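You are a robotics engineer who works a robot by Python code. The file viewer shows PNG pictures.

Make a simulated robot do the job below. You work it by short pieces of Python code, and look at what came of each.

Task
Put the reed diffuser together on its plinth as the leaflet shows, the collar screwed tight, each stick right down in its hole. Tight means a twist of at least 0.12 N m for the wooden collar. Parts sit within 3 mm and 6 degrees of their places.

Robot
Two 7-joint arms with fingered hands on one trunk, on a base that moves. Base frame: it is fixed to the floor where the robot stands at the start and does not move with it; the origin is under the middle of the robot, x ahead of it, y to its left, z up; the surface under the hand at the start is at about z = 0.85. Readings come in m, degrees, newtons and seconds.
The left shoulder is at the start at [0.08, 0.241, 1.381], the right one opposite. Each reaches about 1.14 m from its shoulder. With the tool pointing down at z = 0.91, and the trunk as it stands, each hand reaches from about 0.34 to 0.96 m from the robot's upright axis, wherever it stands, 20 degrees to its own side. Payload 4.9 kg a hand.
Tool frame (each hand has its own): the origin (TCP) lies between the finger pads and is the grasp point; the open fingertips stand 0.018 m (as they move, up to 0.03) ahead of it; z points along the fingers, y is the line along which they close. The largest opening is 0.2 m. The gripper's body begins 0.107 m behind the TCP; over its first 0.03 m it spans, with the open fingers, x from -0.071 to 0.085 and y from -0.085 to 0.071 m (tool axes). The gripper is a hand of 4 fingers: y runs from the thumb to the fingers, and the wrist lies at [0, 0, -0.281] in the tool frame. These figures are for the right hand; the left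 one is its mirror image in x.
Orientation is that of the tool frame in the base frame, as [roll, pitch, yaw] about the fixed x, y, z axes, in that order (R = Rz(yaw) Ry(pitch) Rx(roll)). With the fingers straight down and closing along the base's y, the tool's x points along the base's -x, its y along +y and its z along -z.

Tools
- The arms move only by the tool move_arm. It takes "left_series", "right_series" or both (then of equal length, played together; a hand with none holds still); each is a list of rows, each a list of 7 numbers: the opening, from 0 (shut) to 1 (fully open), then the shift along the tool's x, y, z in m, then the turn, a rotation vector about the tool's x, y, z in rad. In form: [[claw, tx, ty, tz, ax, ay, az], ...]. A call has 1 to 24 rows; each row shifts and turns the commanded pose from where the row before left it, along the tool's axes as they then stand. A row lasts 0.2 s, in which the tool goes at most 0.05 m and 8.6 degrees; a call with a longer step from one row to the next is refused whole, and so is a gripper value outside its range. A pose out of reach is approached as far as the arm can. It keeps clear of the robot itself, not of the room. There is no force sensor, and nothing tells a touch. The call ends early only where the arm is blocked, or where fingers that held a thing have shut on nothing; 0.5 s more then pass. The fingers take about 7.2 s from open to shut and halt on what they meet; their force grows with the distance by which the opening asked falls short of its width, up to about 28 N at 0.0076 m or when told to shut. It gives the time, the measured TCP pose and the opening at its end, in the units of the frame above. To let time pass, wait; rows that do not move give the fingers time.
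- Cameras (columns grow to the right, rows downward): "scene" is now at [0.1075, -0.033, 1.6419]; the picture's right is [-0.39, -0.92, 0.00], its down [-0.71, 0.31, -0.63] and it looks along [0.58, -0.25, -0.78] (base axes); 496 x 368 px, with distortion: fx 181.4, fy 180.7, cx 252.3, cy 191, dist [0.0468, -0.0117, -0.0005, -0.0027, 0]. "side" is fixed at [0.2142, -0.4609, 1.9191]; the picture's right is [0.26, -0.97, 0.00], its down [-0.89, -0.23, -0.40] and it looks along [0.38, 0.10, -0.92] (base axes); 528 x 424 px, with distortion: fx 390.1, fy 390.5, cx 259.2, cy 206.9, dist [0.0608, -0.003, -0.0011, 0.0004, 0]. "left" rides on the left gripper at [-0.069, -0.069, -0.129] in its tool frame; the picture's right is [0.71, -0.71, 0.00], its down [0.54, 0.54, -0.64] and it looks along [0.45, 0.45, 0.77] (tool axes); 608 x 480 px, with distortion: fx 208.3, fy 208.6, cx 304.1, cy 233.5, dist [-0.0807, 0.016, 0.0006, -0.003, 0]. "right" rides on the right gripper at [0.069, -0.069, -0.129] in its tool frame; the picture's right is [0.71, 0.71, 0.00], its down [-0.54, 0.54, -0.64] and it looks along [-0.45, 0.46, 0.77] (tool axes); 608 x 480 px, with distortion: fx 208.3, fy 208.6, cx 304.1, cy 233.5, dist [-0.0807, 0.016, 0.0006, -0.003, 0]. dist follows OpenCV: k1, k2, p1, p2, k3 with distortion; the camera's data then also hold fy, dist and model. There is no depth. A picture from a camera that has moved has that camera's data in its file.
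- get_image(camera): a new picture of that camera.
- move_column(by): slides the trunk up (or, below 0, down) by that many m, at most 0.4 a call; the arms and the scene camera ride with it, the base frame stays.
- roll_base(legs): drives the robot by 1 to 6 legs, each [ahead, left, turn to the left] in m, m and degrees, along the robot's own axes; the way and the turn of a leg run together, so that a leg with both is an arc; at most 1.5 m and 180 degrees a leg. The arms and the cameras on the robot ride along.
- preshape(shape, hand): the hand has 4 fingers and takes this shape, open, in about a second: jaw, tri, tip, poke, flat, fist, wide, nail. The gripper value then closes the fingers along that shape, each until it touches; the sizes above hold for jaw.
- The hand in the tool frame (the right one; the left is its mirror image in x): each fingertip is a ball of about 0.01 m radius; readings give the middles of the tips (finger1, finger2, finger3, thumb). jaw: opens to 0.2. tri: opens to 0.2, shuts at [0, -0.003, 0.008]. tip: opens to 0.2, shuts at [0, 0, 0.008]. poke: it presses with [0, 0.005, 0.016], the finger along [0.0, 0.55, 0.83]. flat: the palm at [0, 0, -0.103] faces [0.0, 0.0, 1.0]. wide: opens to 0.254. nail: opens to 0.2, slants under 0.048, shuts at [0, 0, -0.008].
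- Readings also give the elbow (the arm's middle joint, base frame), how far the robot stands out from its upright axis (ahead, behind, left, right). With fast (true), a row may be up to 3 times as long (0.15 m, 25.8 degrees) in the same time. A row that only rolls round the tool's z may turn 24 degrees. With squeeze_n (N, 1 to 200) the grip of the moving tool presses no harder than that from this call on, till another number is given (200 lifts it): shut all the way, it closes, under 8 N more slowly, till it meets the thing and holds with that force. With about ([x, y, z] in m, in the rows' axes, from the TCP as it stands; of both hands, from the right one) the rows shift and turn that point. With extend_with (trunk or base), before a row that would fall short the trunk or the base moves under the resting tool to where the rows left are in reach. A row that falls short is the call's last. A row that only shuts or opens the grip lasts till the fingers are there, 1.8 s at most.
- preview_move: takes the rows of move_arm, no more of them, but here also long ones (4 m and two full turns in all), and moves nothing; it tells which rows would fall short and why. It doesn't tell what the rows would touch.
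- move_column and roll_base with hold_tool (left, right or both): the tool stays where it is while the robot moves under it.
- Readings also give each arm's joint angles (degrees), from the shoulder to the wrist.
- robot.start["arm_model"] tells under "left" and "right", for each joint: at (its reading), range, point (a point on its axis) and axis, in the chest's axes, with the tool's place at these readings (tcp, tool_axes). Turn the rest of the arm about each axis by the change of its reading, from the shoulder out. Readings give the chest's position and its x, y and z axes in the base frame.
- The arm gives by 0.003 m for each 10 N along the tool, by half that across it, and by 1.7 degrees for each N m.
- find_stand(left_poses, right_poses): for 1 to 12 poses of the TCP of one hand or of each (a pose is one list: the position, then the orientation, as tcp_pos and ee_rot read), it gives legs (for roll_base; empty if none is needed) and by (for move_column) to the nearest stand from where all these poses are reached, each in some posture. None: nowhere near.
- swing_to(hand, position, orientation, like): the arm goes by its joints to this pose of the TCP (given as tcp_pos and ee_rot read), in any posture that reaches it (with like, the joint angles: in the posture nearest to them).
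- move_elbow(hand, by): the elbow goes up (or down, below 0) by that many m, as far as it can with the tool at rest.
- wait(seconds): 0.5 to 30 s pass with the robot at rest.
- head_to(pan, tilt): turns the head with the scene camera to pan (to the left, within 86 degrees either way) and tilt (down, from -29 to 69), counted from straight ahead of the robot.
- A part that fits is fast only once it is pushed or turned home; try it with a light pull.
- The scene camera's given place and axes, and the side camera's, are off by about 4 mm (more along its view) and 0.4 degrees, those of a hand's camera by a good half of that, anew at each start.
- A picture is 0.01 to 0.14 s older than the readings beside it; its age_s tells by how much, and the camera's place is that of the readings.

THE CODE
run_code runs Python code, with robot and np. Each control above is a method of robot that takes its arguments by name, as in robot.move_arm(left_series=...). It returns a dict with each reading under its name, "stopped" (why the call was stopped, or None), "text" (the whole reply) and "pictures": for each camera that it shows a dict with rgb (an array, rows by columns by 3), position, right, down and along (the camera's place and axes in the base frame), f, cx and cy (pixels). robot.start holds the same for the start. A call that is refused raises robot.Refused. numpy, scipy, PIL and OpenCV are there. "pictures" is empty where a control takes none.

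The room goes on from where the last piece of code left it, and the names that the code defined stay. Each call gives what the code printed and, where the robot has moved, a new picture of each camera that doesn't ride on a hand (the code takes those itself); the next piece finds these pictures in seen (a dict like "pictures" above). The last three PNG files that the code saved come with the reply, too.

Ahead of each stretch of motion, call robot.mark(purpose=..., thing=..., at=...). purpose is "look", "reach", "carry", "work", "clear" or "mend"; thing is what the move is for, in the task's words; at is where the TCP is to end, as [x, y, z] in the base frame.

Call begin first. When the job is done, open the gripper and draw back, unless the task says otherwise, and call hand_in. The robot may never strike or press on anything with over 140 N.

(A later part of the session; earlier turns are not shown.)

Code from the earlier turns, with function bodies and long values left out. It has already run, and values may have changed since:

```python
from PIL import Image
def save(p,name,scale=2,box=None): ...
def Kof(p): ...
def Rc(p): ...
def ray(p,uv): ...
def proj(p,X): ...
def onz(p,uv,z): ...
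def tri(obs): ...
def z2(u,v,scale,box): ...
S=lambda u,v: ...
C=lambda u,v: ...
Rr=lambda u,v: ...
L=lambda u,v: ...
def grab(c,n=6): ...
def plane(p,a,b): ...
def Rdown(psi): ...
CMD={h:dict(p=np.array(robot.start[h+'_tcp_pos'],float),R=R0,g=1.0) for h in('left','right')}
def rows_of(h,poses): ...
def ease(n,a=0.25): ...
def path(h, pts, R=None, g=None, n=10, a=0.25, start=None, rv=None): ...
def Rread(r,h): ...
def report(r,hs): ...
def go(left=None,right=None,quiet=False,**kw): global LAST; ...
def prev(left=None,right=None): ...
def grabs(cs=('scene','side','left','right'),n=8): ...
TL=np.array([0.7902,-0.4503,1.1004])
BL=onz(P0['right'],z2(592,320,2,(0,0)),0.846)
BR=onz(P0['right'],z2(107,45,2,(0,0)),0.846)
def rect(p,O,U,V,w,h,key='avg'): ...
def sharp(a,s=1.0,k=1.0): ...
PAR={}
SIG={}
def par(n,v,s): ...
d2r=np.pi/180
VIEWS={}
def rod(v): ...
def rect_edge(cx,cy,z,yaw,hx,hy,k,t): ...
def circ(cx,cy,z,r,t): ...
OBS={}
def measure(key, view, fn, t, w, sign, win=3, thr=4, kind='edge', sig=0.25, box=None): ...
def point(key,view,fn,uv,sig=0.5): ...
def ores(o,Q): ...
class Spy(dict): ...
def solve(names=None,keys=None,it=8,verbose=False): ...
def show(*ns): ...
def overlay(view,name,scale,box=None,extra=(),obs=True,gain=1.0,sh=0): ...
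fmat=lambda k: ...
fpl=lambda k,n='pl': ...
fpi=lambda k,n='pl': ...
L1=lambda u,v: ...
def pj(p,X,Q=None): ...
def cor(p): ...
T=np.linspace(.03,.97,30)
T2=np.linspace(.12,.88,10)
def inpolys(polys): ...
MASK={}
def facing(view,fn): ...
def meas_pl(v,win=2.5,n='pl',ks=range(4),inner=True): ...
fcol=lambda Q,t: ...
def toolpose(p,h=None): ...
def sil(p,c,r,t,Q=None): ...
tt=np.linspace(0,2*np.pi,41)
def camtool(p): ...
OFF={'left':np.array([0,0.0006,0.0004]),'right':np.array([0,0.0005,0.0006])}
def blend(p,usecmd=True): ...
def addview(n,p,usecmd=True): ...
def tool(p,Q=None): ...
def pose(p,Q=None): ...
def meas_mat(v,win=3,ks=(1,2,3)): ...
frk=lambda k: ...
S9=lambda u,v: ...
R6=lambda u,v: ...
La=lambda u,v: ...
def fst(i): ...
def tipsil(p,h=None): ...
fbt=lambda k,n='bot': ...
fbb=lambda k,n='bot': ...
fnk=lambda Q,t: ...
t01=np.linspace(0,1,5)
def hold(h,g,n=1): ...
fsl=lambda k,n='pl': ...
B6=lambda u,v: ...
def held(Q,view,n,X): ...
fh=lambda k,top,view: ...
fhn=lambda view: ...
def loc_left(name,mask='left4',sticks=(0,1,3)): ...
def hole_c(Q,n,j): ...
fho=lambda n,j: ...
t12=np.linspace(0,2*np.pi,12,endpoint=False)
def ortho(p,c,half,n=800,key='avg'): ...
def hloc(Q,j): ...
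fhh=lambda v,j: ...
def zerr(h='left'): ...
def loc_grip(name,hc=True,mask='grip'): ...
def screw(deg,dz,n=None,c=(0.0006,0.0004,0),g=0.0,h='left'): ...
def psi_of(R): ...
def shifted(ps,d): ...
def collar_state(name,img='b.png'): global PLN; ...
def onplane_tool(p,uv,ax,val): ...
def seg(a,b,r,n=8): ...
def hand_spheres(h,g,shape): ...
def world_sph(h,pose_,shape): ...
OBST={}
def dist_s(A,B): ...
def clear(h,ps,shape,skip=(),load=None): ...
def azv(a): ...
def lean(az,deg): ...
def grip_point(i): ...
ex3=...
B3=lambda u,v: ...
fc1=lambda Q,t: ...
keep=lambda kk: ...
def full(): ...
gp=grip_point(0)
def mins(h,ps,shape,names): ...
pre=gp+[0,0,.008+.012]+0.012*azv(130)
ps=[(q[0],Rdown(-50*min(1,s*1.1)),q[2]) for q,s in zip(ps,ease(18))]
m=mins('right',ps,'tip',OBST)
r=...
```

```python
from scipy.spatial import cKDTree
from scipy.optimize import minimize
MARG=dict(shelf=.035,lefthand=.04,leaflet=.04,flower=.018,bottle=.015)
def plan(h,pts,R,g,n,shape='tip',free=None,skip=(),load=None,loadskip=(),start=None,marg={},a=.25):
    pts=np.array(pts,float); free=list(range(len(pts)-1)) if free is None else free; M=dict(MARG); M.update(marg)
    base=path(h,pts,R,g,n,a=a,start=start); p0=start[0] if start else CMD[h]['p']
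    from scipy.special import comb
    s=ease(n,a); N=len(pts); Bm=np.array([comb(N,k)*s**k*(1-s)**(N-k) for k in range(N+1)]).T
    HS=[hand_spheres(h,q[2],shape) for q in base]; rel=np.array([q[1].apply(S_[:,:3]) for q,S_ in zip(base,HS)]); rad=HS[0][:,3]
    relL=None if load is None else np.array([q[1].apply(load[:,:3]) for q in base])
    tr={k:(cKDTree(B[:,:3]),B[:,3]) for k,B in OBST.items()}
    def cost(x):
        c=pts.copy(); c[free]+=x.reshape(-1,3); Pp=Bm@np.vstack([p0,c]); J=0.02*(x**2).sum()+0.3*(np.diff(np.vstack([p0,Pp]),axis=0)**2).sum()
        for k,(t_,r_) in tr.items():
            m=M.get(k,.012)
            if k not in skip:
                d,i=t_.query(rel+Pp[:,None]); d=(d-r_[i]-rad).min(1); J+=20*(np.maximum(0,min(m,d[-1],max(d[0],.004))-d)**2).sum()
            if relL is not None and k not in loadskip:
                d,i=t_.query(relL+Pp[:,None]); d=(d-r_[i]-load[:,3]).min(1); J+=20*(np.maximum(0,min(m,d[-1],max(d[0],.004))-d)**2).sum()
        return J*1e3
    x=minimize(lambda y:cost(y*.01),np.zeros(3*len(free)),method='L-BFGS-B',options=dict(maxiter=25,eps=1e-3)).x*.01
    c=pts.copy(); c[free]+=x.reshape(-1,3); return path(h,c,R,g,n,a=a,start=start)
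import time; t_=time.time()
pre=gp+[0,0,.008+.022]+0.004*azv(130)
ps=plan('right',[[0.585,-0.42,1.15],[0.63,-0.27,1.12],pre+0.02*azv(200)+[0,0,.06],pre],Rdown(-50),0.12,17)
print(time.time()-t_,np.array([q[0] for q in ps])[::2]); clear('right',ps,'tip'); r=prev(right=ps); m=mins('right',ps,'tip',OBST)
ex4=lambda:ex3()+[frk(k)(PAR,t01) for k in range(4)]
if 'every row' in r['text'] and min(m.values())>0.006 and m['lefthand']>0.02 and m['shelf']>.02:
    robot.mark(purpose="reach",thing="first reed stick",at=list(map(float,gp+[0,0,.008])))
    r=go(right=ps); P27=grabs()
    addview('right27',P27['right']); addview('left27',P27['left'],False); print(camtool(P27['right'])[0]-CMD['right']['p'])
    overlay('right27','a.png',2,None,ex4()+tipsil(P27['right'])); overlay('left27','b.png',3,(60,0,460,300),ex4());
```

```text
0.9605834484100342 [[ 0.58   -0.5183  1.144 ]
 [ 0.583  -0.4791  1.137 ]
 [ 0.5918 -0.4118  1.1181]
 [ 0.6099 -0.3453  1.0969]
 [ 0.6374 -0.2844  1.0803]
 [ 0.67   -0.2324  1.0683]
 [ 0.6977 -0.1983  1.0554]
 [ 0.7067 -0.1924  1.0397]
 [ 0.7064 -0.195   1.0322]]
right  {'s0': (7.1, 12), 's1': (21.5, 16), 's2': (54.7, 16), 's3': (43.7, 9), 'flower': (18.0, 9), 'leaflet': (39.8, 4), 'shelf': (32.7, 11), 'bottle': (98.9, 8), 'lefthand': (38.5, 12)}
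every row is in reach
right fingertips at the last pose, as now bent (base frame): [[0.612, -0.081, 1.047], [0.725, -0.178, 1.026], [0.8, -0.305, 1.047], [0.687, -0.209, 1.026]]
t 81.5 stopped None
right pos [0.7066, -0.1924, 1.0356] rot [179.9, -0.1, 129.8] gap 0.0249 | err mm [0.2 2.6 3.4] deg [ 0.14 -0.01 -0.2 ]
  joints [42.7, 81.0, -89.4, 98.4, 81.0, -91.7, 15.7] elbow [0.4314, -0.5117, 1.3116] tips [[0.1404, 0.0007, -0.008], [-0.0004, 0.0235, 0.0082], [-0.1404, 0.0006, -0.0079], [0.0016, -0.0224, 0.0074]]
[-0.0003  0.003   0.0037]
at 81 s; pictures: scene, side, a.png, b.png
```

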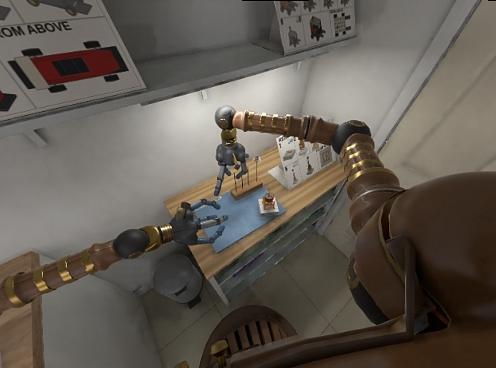

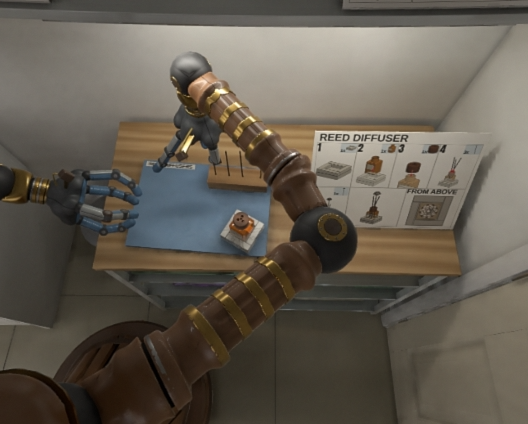

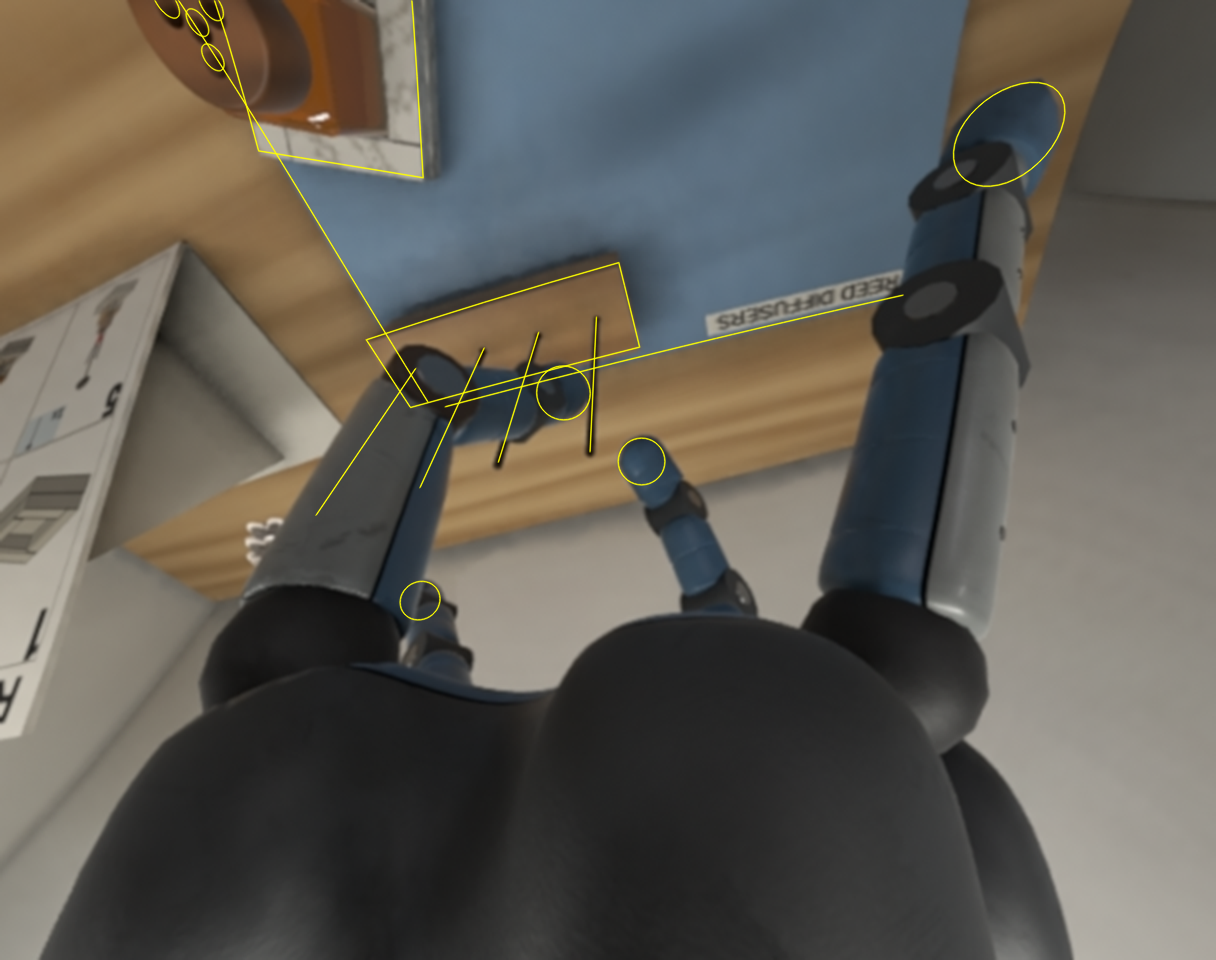

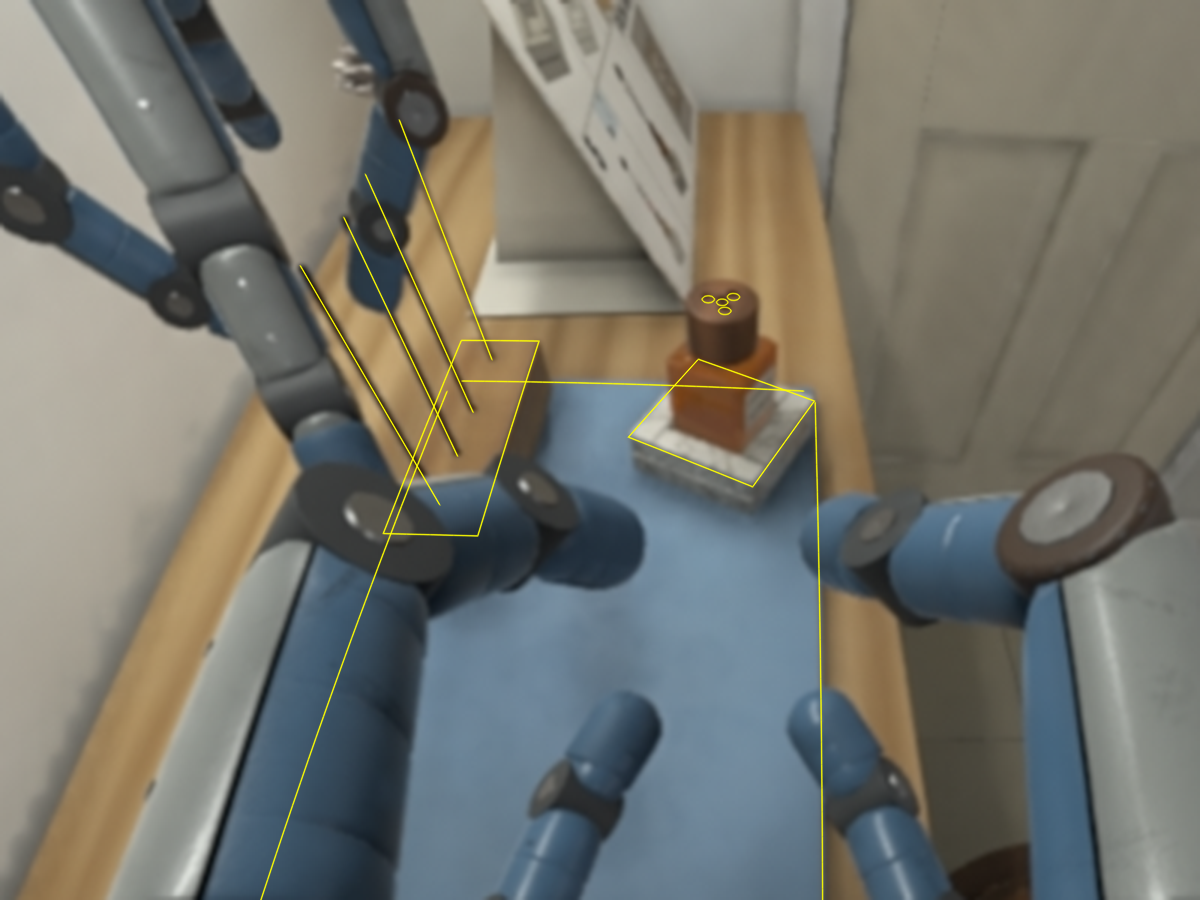

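```python
MASK['tip']=inpolys([[(945,130),(1070,70),(1030,380),(990,640),(815,600),(870,320)],[(380,345),(600,365),(605,420),(460,450),(410,640),(240,600)],[(600,420),(665,435),(760,615),(680,615)]])
def loc_right(name,p,sticks=(),usecmd=False,plinth=True,holes=range(4)):
    addview(name,p,usecmd); SIG['v_'+name][:3]=.0007; SIG['v_'+name][3:]=.1*d2r; MASK[name]=MASK['tip']; bx=MASK['tip']
    for it in range(2):
        for k in (1,2,3): measure(('mat',k),name,fmat(k),T,[-.5,0,1],-1,4-it*2,6,box=bx)
        measure(('mat',0),name,fmat(0),np.linspace(.52,.97,14),[-.5,0,1],-1,4-it*2,6,box=bx)
        for k in(1,2): measure(('rack',k),name,frk(k),np.linspace(.05,.95,14),[1,0,0],-1,3-it,6,box=bx)
        if plinth:
            for k in range(4): measure(('plo',k),name,fpl(k,'pl1'),T2,[1,0,0],-1,3-it,8,box=bx)
        for i in sticks: measure(('stick',i),name,fst(i),np.linspace(.012,.125,14),[1,1,0],-1,3-it,6,kind='line',box=bx)
        solve(['v_'+name])
    for j in holes: measure(('hole',j),name,fho('c1',j),t12,[1,0,0],1,2,3,box=bx)
    solve(['v_'+name])
loc_right('right27',P27['right'],(0,1))
measure(('stick',0),'right27',fst(0),np.r_[np.linspace(.012,.05,6),np.linspace(.108,.128,6)],[1,1,0],-1,2,6,kind='line')
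full(); show('m_right','v_right27','s0','s1','c1','rack'); print(tool(P27['right'])[0]-CMD['right']['p'])
for k,o in OBS.items():
    if k[1] in('right27',): print(k,len(o['t']),np.median(ores(o,PAR)).round(2))
overlay('right27','a.png',7,(215,115,365,265),[fst(i)(PAR,np.array([0,.1346])) for i in range(3)]+tipsil(P27['right']),gain=1.4)
a=rect(P27['side'],TL,BR-BL,BL-TL,1400,1000); Image.fromarray(np.clip(a*1.4,0,255).astype(np.uint8)).save('b.png')
```

```text
m_right [ 0.0015  0.0012  0.0006 -0.0023  0.0025  0.0027] +- [0.0006 0.0007 0.0009 0.0019 0.0016 0.0013]
v_right27 [-0.001  -0.0004 -0.0007 -0.0002  0.0016  0.0002] +- [0.0005 0.0005 0.0005 0.0013 0.0014 0.0012]
s0 [ 0.7066 -0.1976  0.0254 -0.0069  1.0353] +- [0.0003 0.0003 0.0039 0.0023 0.0007]
s1 [ 0.713  -0.2366 -0.0084  0.0082  1.0355] +- [0.0003 0.0003 0.0039 0.0033 0.0007]
c1 [ 0.5653 -0.3182  0.9675  1.9873] +- [0.0002 0.0002 0.0005 0.0059]
rack [ 0.7177 -0.2622  0.9007  0.177   0.0278  0.0879] +- [0.0007 0.0003 0.0005 0.0011 0.0007 0.0002]
[-0.001   0.0024  0.0029]
(('mat', 1), 'right27') 6 0.0
(('mat', 3), 'right27') 13 -0.01
(('mat', 0), 'right27') 12 -0.08
(('rack', 1), 'right27') 14 -0.08
(('rack', 2), 'right27') 13 0.08
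(('plo', 0), 'right27') 10 0.01
(('plo', 1), 'right27') 9 0.1
(('plo', 3), 'right27') 2 0.35
(('stick', 0), 'right27') 12 0.06
(('stick', 1), 'right27') 2 -0.02
(('hole', 0), 'right27') 8 0.07
(('hole', 1), 'right27') 7 -0.04
(('hole', 2), 'right27') 12 -0.28
(('hole', 3), 'right27') 12 -0.15
at 81 s; pictures: a.png, b.png
```

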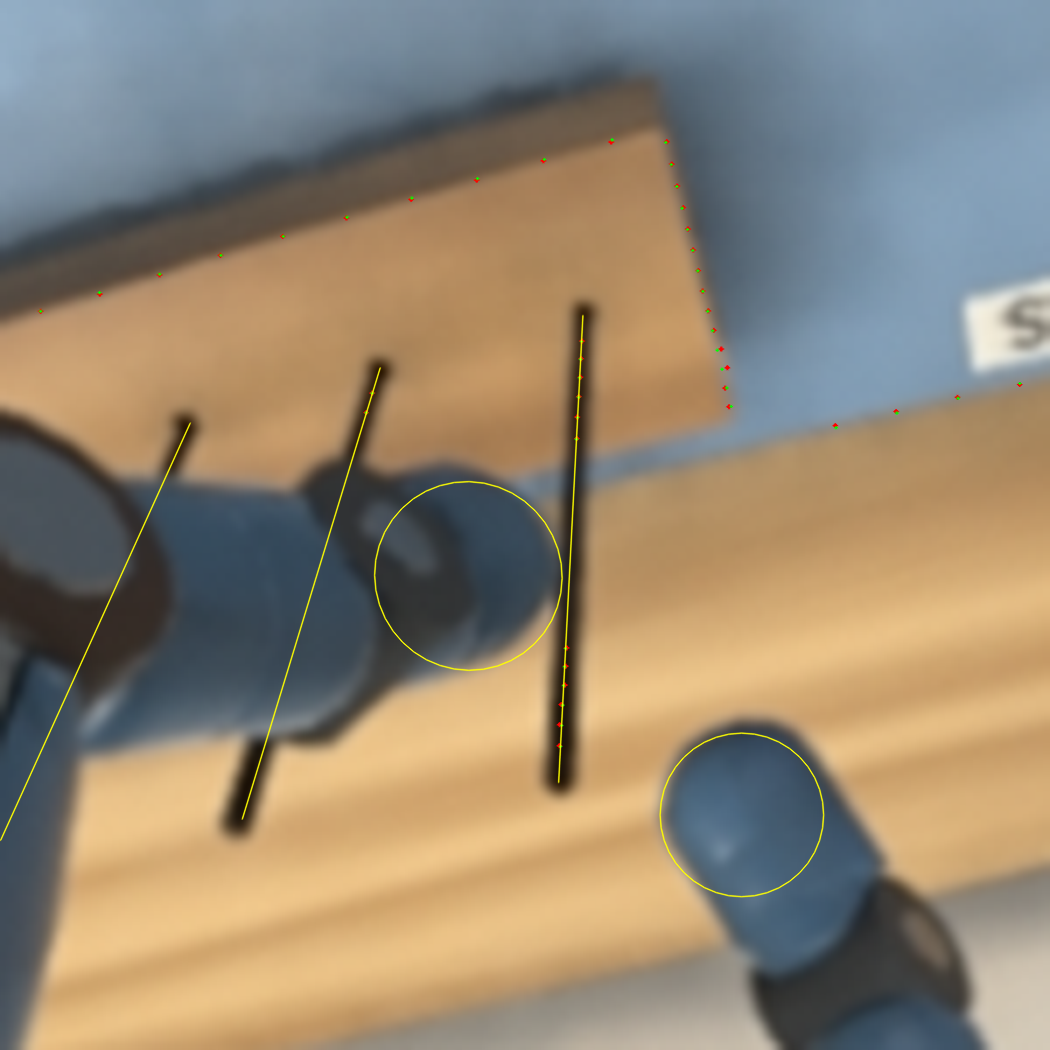

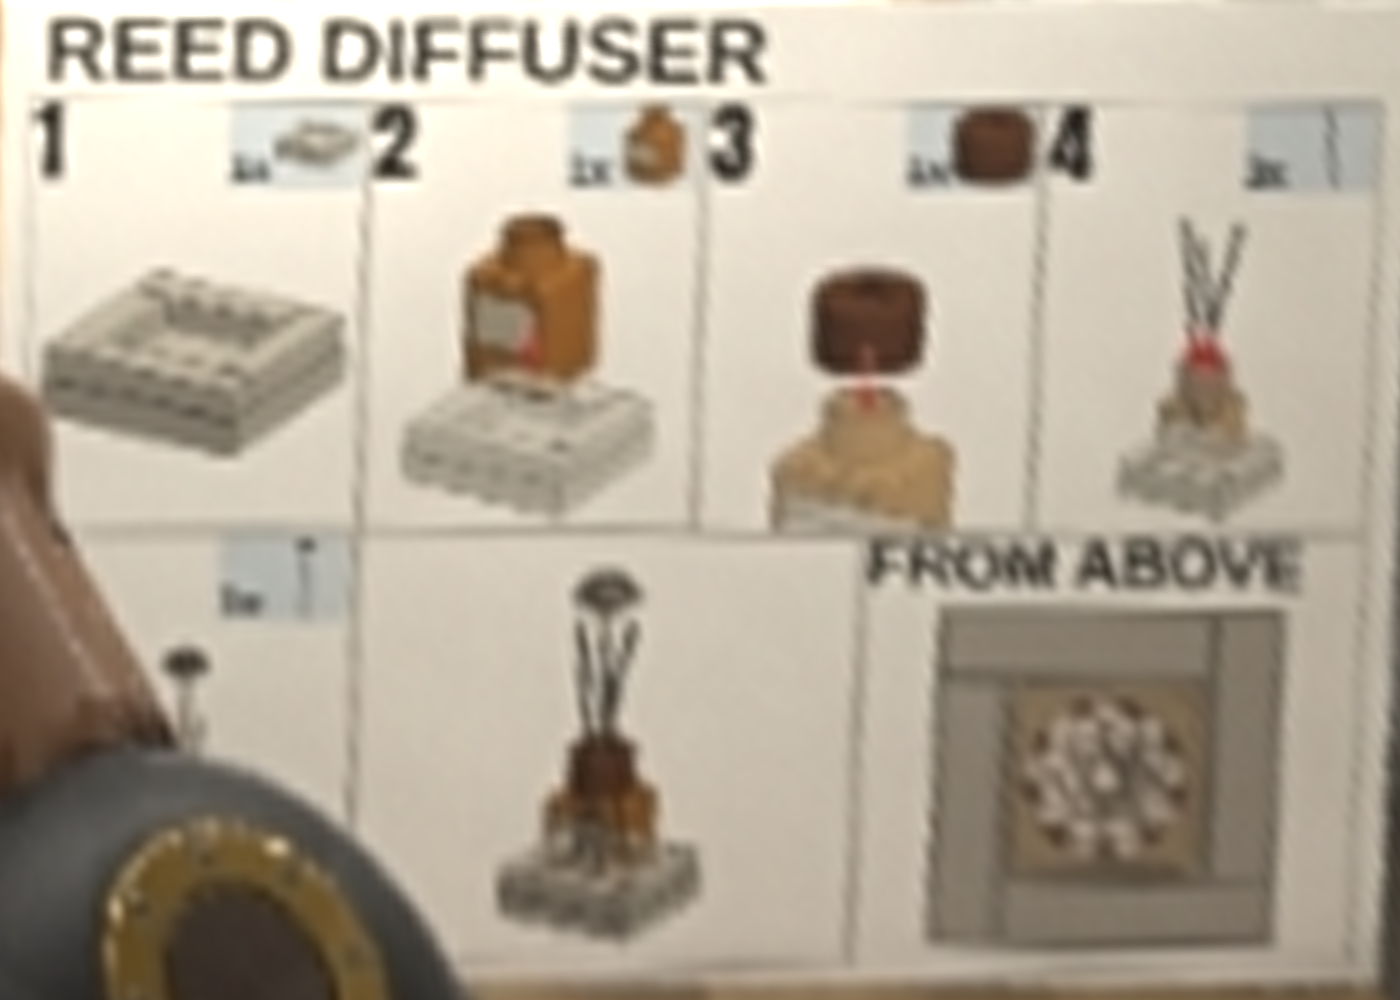

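```python
OFF['right']=tool(P27['right'])[0]-CMD['right']['p']
gp=grip_point(0); tgt=gp+[0,0,.008]-OFF['right']
r=go(right=path('right',[tgt+[0,0,.008],tgt],None,0.07,n=4))
print(camtool(dict(grab('right',1),cam='right'))[0]-CMD['right']['p'])
P28=grabs(('right',)); loc_right('right28',P28['right'],()); o,R=tool(P28['right']); print('stick in tool',R.T@(gp-o), o-CMD['right']['p'])
overlay('right28','a.png',7,(235,135,385,285),[fst(i)(PAR,np.array([0,.1346])) for i in range(3)]+tipsil(P28['right']),gain=1.4);
```

```text
t 82.8 stopped None
right pos [0.7097, -0.1984, 1.0118] rot [179.9, -0.1, 129.8] gap 0.0174 | err mm [-0.5  2.4  4.4] deg [ 0.14 -0.01 -0.2 ]
  joints [43.0, 79.3, -90.7, 97.1, 79.1, -90.5, 14.2] elbow [0.4308, -0.5109, 1.2955] tips [[0.144, -0.0004, -0.0104], [0.0, 0.0115, 0.0033], [-0.1441, -0.0005, -0.0109], [-0.0002, -0.0133, 0.006]]
[-0.0001  0.0025  0.0029]
stick in tool [0.0011 0.0004 0.0081] [-0.0006  0.0013  0.003 ]
at 83 s; pictures: scene, side, a.png
```

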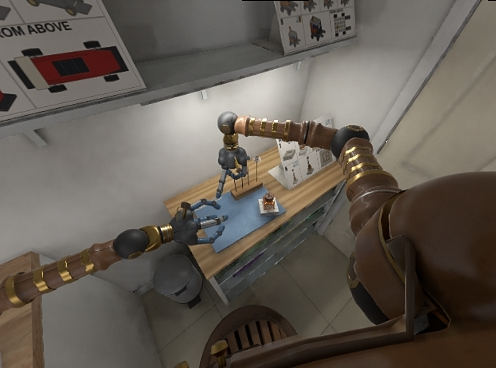

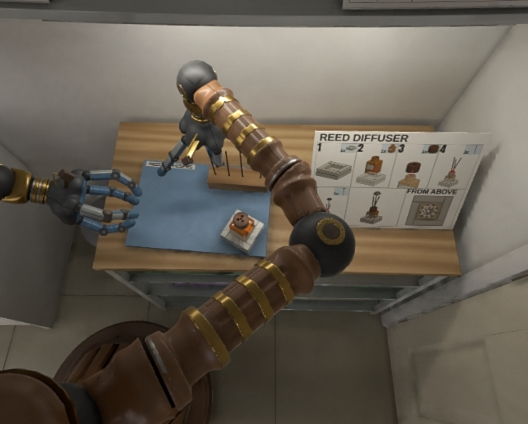

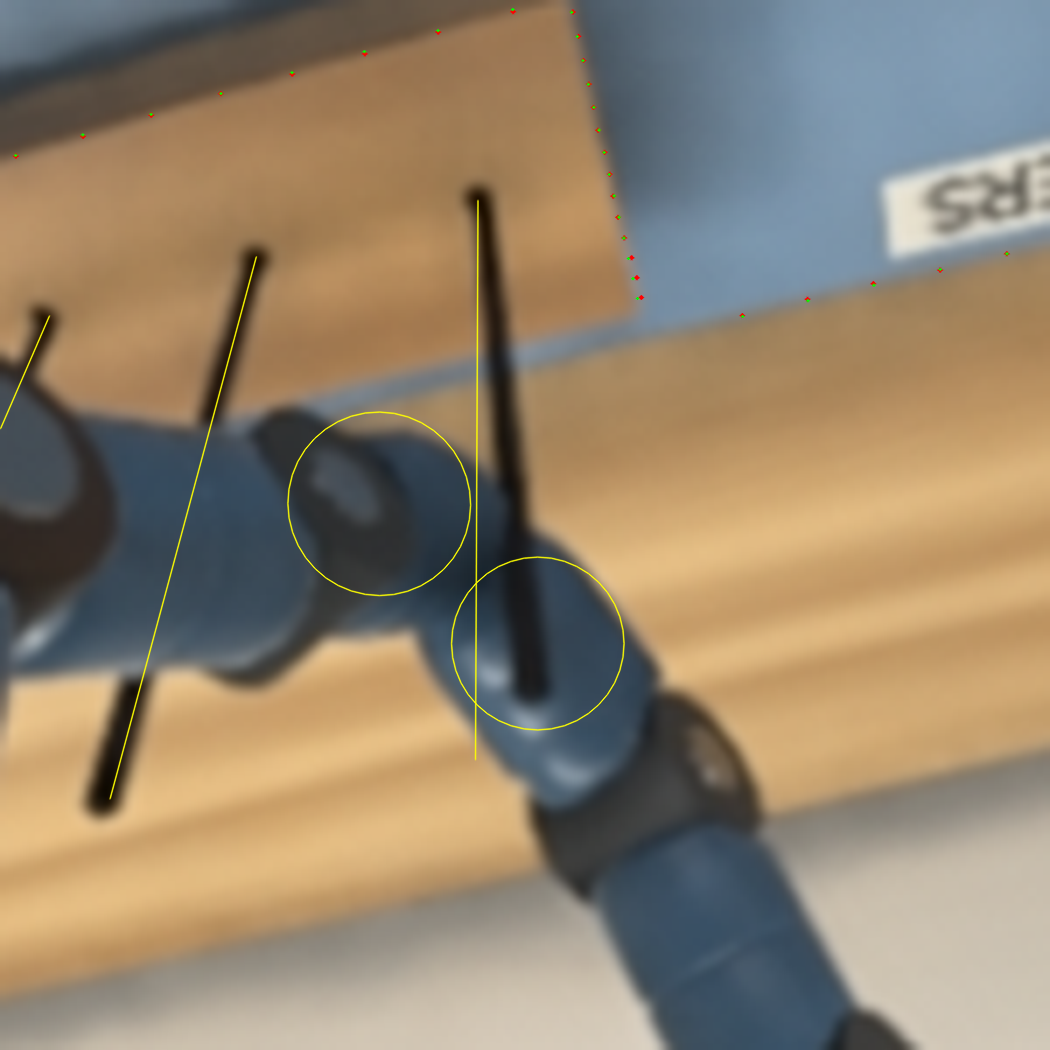

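```python
P29=grabs(); loc_right('right29',P29['right'],()); addview('left29',P29['left'],False)
def loc_obs(name,p):
    addview(name,p,False); SIG['v_'+name][:3]=.0005; MASK[name]=MASK['left8']
    p['tp'],p['tR']=tool(VIEWS['left26'])
    for it in range(2):
        measure(('mat',2),name,fmat(2),np.linspace(.3,.97,30),[-.5,0,1],-1,3,6,box=MASK[name]);measure(('mat',3),name,fmat(3),np.r_[.03,.06,np.linspace(.45,.7,8)],[-.5,0,1],-1,3,6)
        measure(('rack',2),name,frk(2),np.linspace(.35,.95,12),[1,0,0],-1,3,6)
        for k in(0,1,2): measure(('plo',k),name,fpl(k,'pl1'),np.linspace(.55,.95,6) if k==0 else T2,[1,0,0],-1,2.5,8)
        solve(['v_'+name])
loc_obs('left29',P29['left'])
prev(right=hold('right',.07))
overlay('right29','a.png',7,(235,135,385,285),[fst(i)(PAR,np.array([0,.1346])) for i in range(3)]+tipsil(P28['right']),gain=1.4);
overlay('left29','b.png',7,(100,30,260,180),[fst(i)(PAR,np.array([0,.1346])) for i in range(3)],gain=1.4);
addview('scene29',P29['scene']);overlay('scene29','c.png',14,(205,140,275,210),[fst(i)(PAR,np.array([0,.1346])) for i in range(3)],gain=1.2);
```

```text
every row is in reach
right fingertips at the last pose, as now bent (base frame): [[0.621, -0.093, 1.016], [0.713, -0.196, 1.009], [0.799, -0.305, 1.016], [0.705, -0.203, 1.007]]
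at 83 s; pictures: scene, side, a.png, b.png, c.png
```

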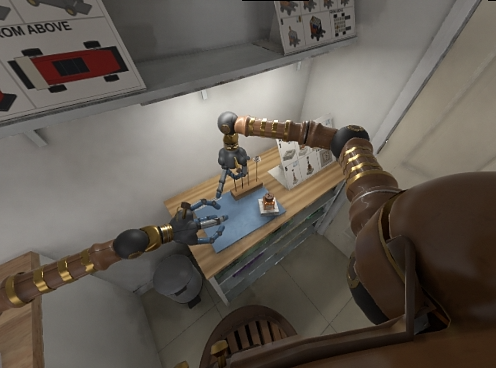

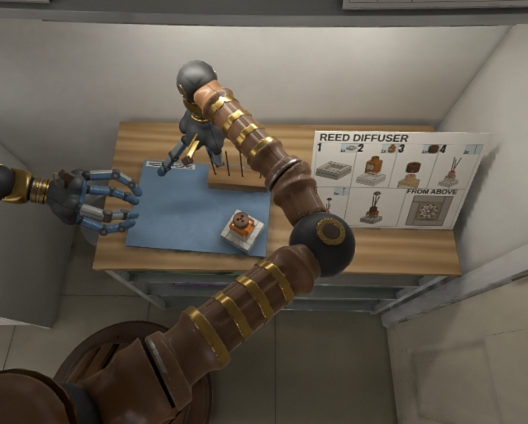

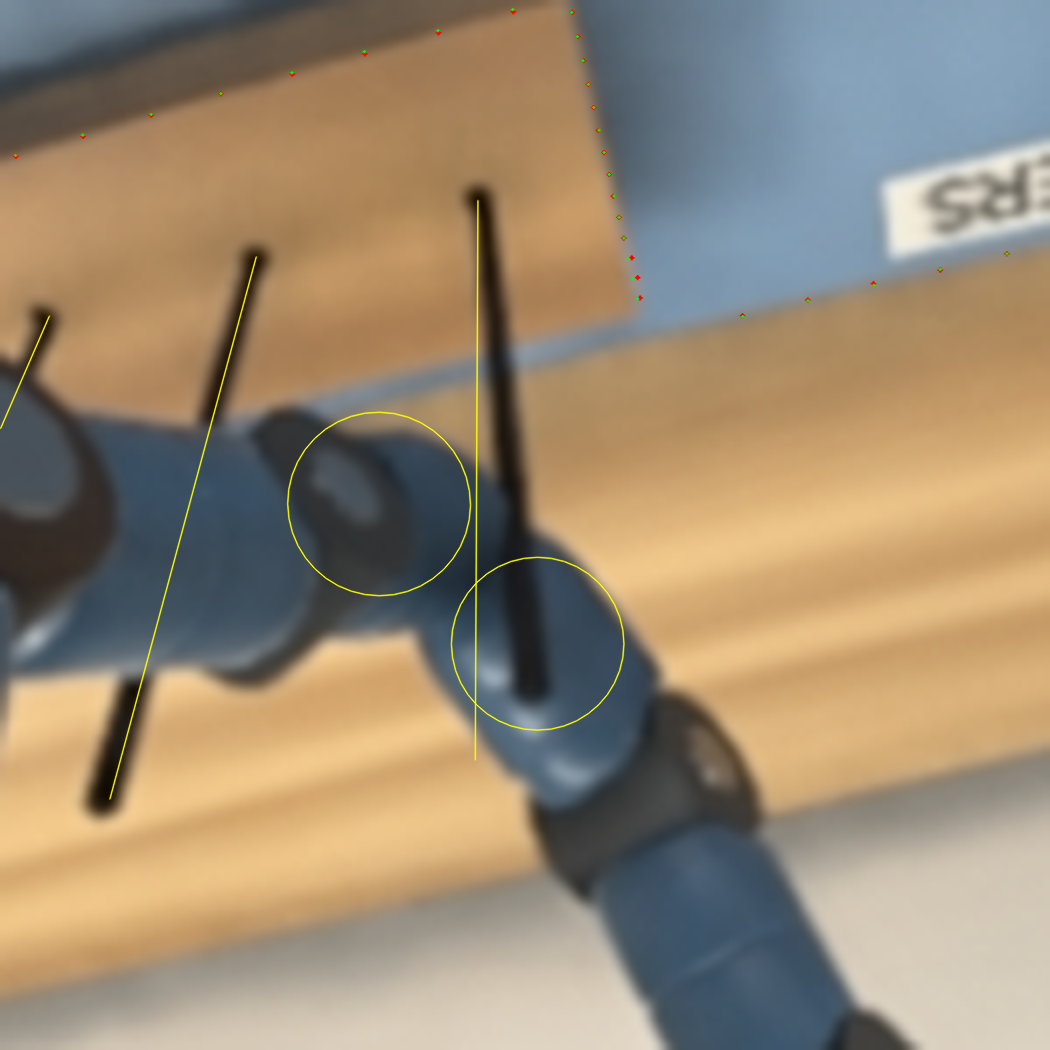

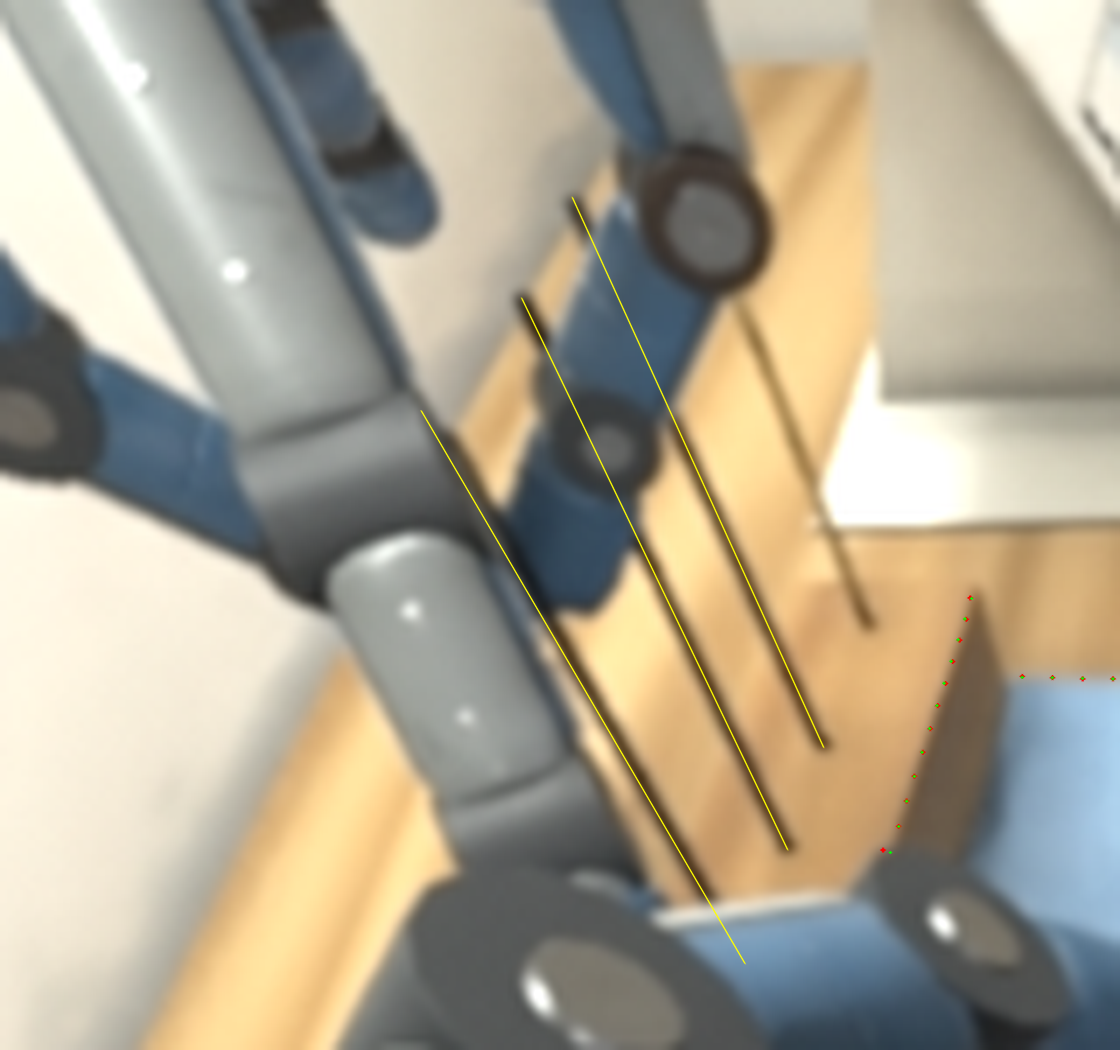

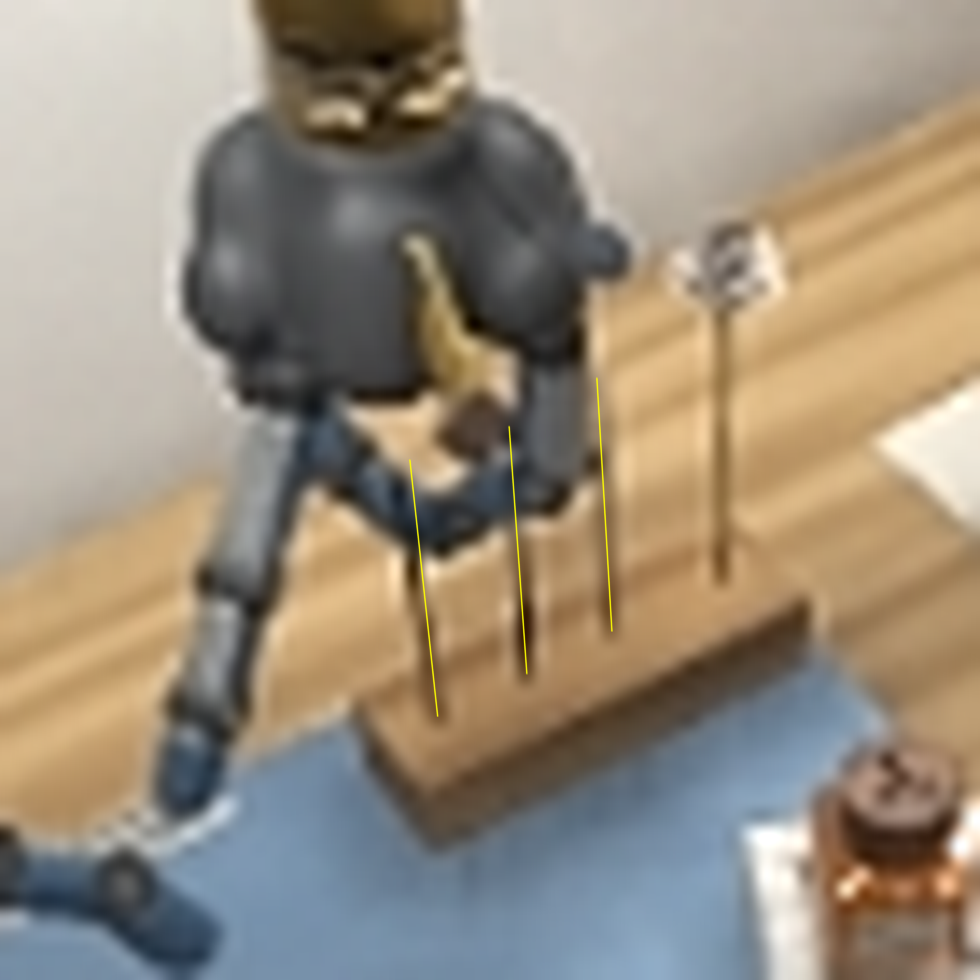

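```python
GZ=0.016
gp=np.r_[PAR['s0'][:2],PAR['s0'][4]-GZ]; OFF['right']=np.array([-.0007,.0018,.003]); tgt=gp+[0,0,.008]-OFF['right']
st=(CMD['right']['p'],CMD['right']['R'],1.0)
ps=[(q,R,0.16) for q,R,g in path('right',[tgt],Rdown(-35),0.16,n=8,start=st)]
clear('right',[st]+[(tgt+OFF['right'],Rdown(-35),g) for g in np.linspace(1,0.02,12)],'jaw',skip=['s0'])
robot.mark(purpose="mend",thing="first reed stick",at=list(map(float,gp+[0,0,.008])))
r=robot.preshape(shape='jaw',hand='right'); LAST=r; CMD['right']['g']=1.0; print(r['right_fingertips'])
r=go(right=ps+[ps[-1]]*3,squeeze_n=3)
P30=grabs(); MASK['tip']=MASK['grip']; loc_right('right30',P30['right'],()); loc_obs('left30',P30['left'])
overlay('right30','a.png',7,(225,135,385,285),[fst(i)(PAR,np.array([0,.1346])) for i in range(3)]+tipsil(P30['right']),gain=1.4);
overlay('left30','b.png',7,(100,30,260,180),[fst(i)(PAR,np.array([0,.1346])) for i in range(3)],gain=1.4);
```

```text
right  {'s1': (11.3, 12), 's2': (37.1, 8), 's3': (45.2, 0), 'flower': (22.9, 0), 'leaflet': (152.9, 0), 'shelf': (62.8, 1), 'bottle': (52.7, 0), 'lefthand': (71.5, 1)}
[[0.11, 0.0005, 0.0075], [0.0006, 0.1043, 0.0103], [-0.1099, 0.0001, 0.0075], [0.0, -0.107, 0.0102]]
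t 86.8 stopped None
right pos [0.7069, -0.197, 1.0262] rot [-179.8, 0.0, 145.0] gap 0.041 | err mm [-0.4  2.4  1.9] deg [-0.16  0.11  0.  ]
  joints [42.9, 81.2, -90.5, 98.0, 81.0, -90.8, 0.2] elbow [0.4325, -0.5119, 1.3101] tips [[0.026, -0.0005, 0.0082], [0.0008, 0.026, 0.0081], [-0.0259, -0.0002, 0.0077], [0.0005, -0.0312, 0.0078]]
at 87 s; pictures: scene, side, a.png, b.png
```

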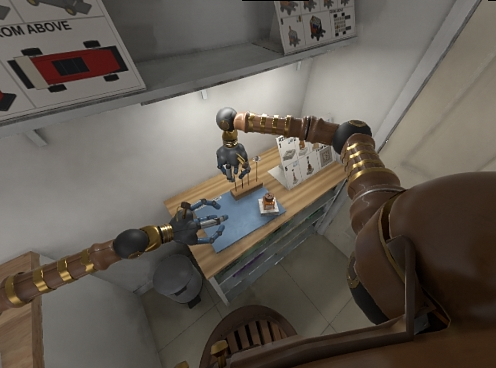

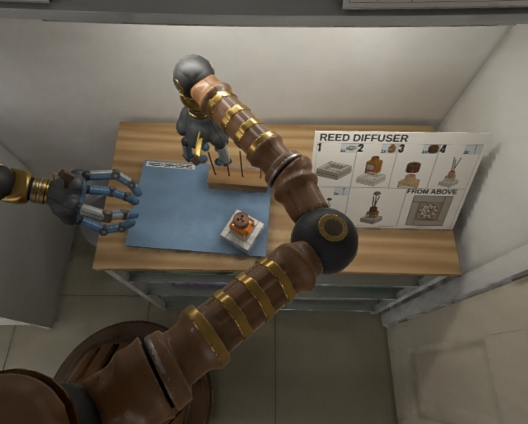

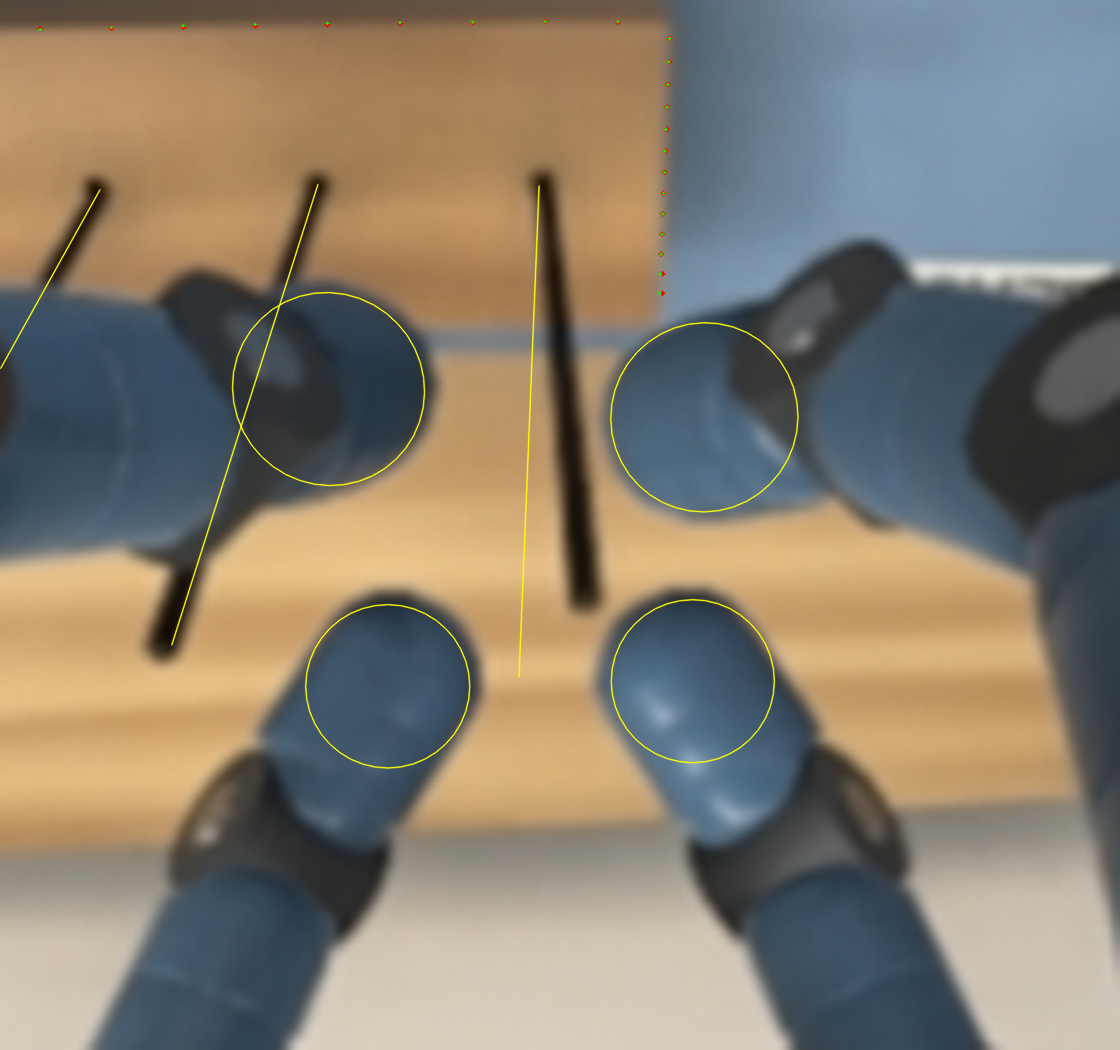

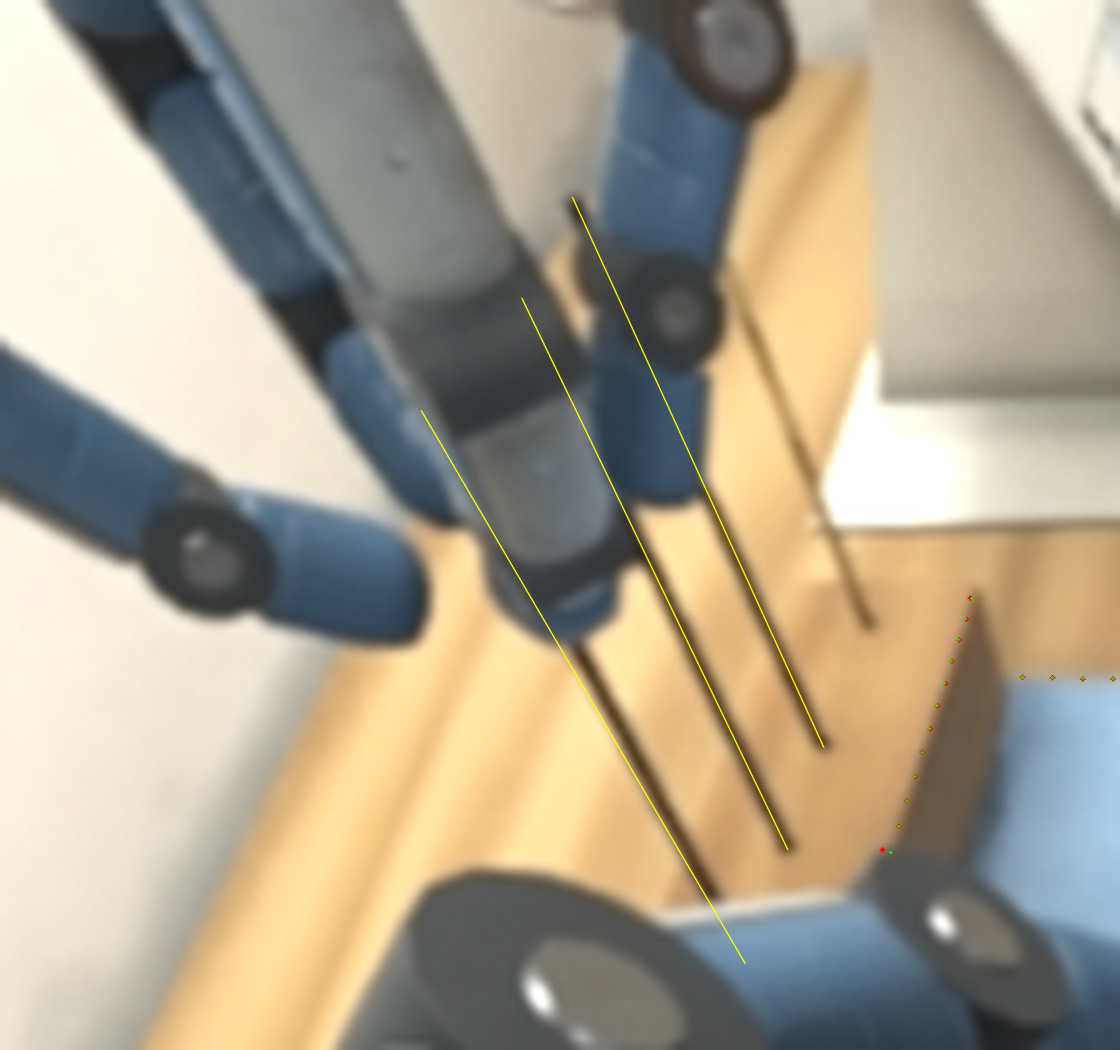

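```python
p=VIEWS['right30']; top=onz(cor(p),z2(584,598,7,(225,135)),PAR['s0'][4]); o,R=tool(p); print(top,R.T@(top-o),o-CMD['right']['p'])
d=(top-o)*0.45; d[2]=0
q=CMD['right']['p']+d
r=go(right=[(q,CMD['right']['R'],0.16),(q,CMD['right']['R'],0.0)],squeeze_n=3)
P31=grabs(('left','right')); loc_right('right31',P31['right'],()); loc_obs('left31',P31['left'])
overlay('right31','a.png',7,(225,135,385,285),tipsil(P31['right']),gain=1.4);
overlay('left31','b.png',7,(100,30,260,180),[fst(i)(PAR,np.array([0,.1346])) for i in range(3)],gain=1.4);
r=prev(right=hold('right',0))
```

```text
[ 0.6985 -0.1935  1.0353] [ 0.0086 -0.0015 -0.0085] [-0.001   0.0022  0.0025]
t 88.9 stopped None
right pos [0.703, -0.1945, 1.0259] rot [-179.8, 0.0, 145.0] gap 0.0 | err mm [-0.8  3.2  1.6] deg [-0.16  0.11  0.  ]
  joints [43.1, 81.1, -90.6, 98.7, 80.9, -90.9, 0.7] elbow [0.4309, -0.5137, 1.3085] tips [[0.0104, -0.0008, 0.0098], [-0.002, 0.0091, 0.0096], [-0.0087, -0.001, 0.0092], [-0.0006, -0.0109, 0.0081]]
every row is in reach
right fingertips at the last pose, as now bent (base frame): [[0.695, -0.191, 1.017], [0.709, -0.189, 1.017], [0.71, -0.202, 1.017], [0.697, -0.205, 1.018]]
at 89 s; pictures: scene, side, a.png, b.png
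```

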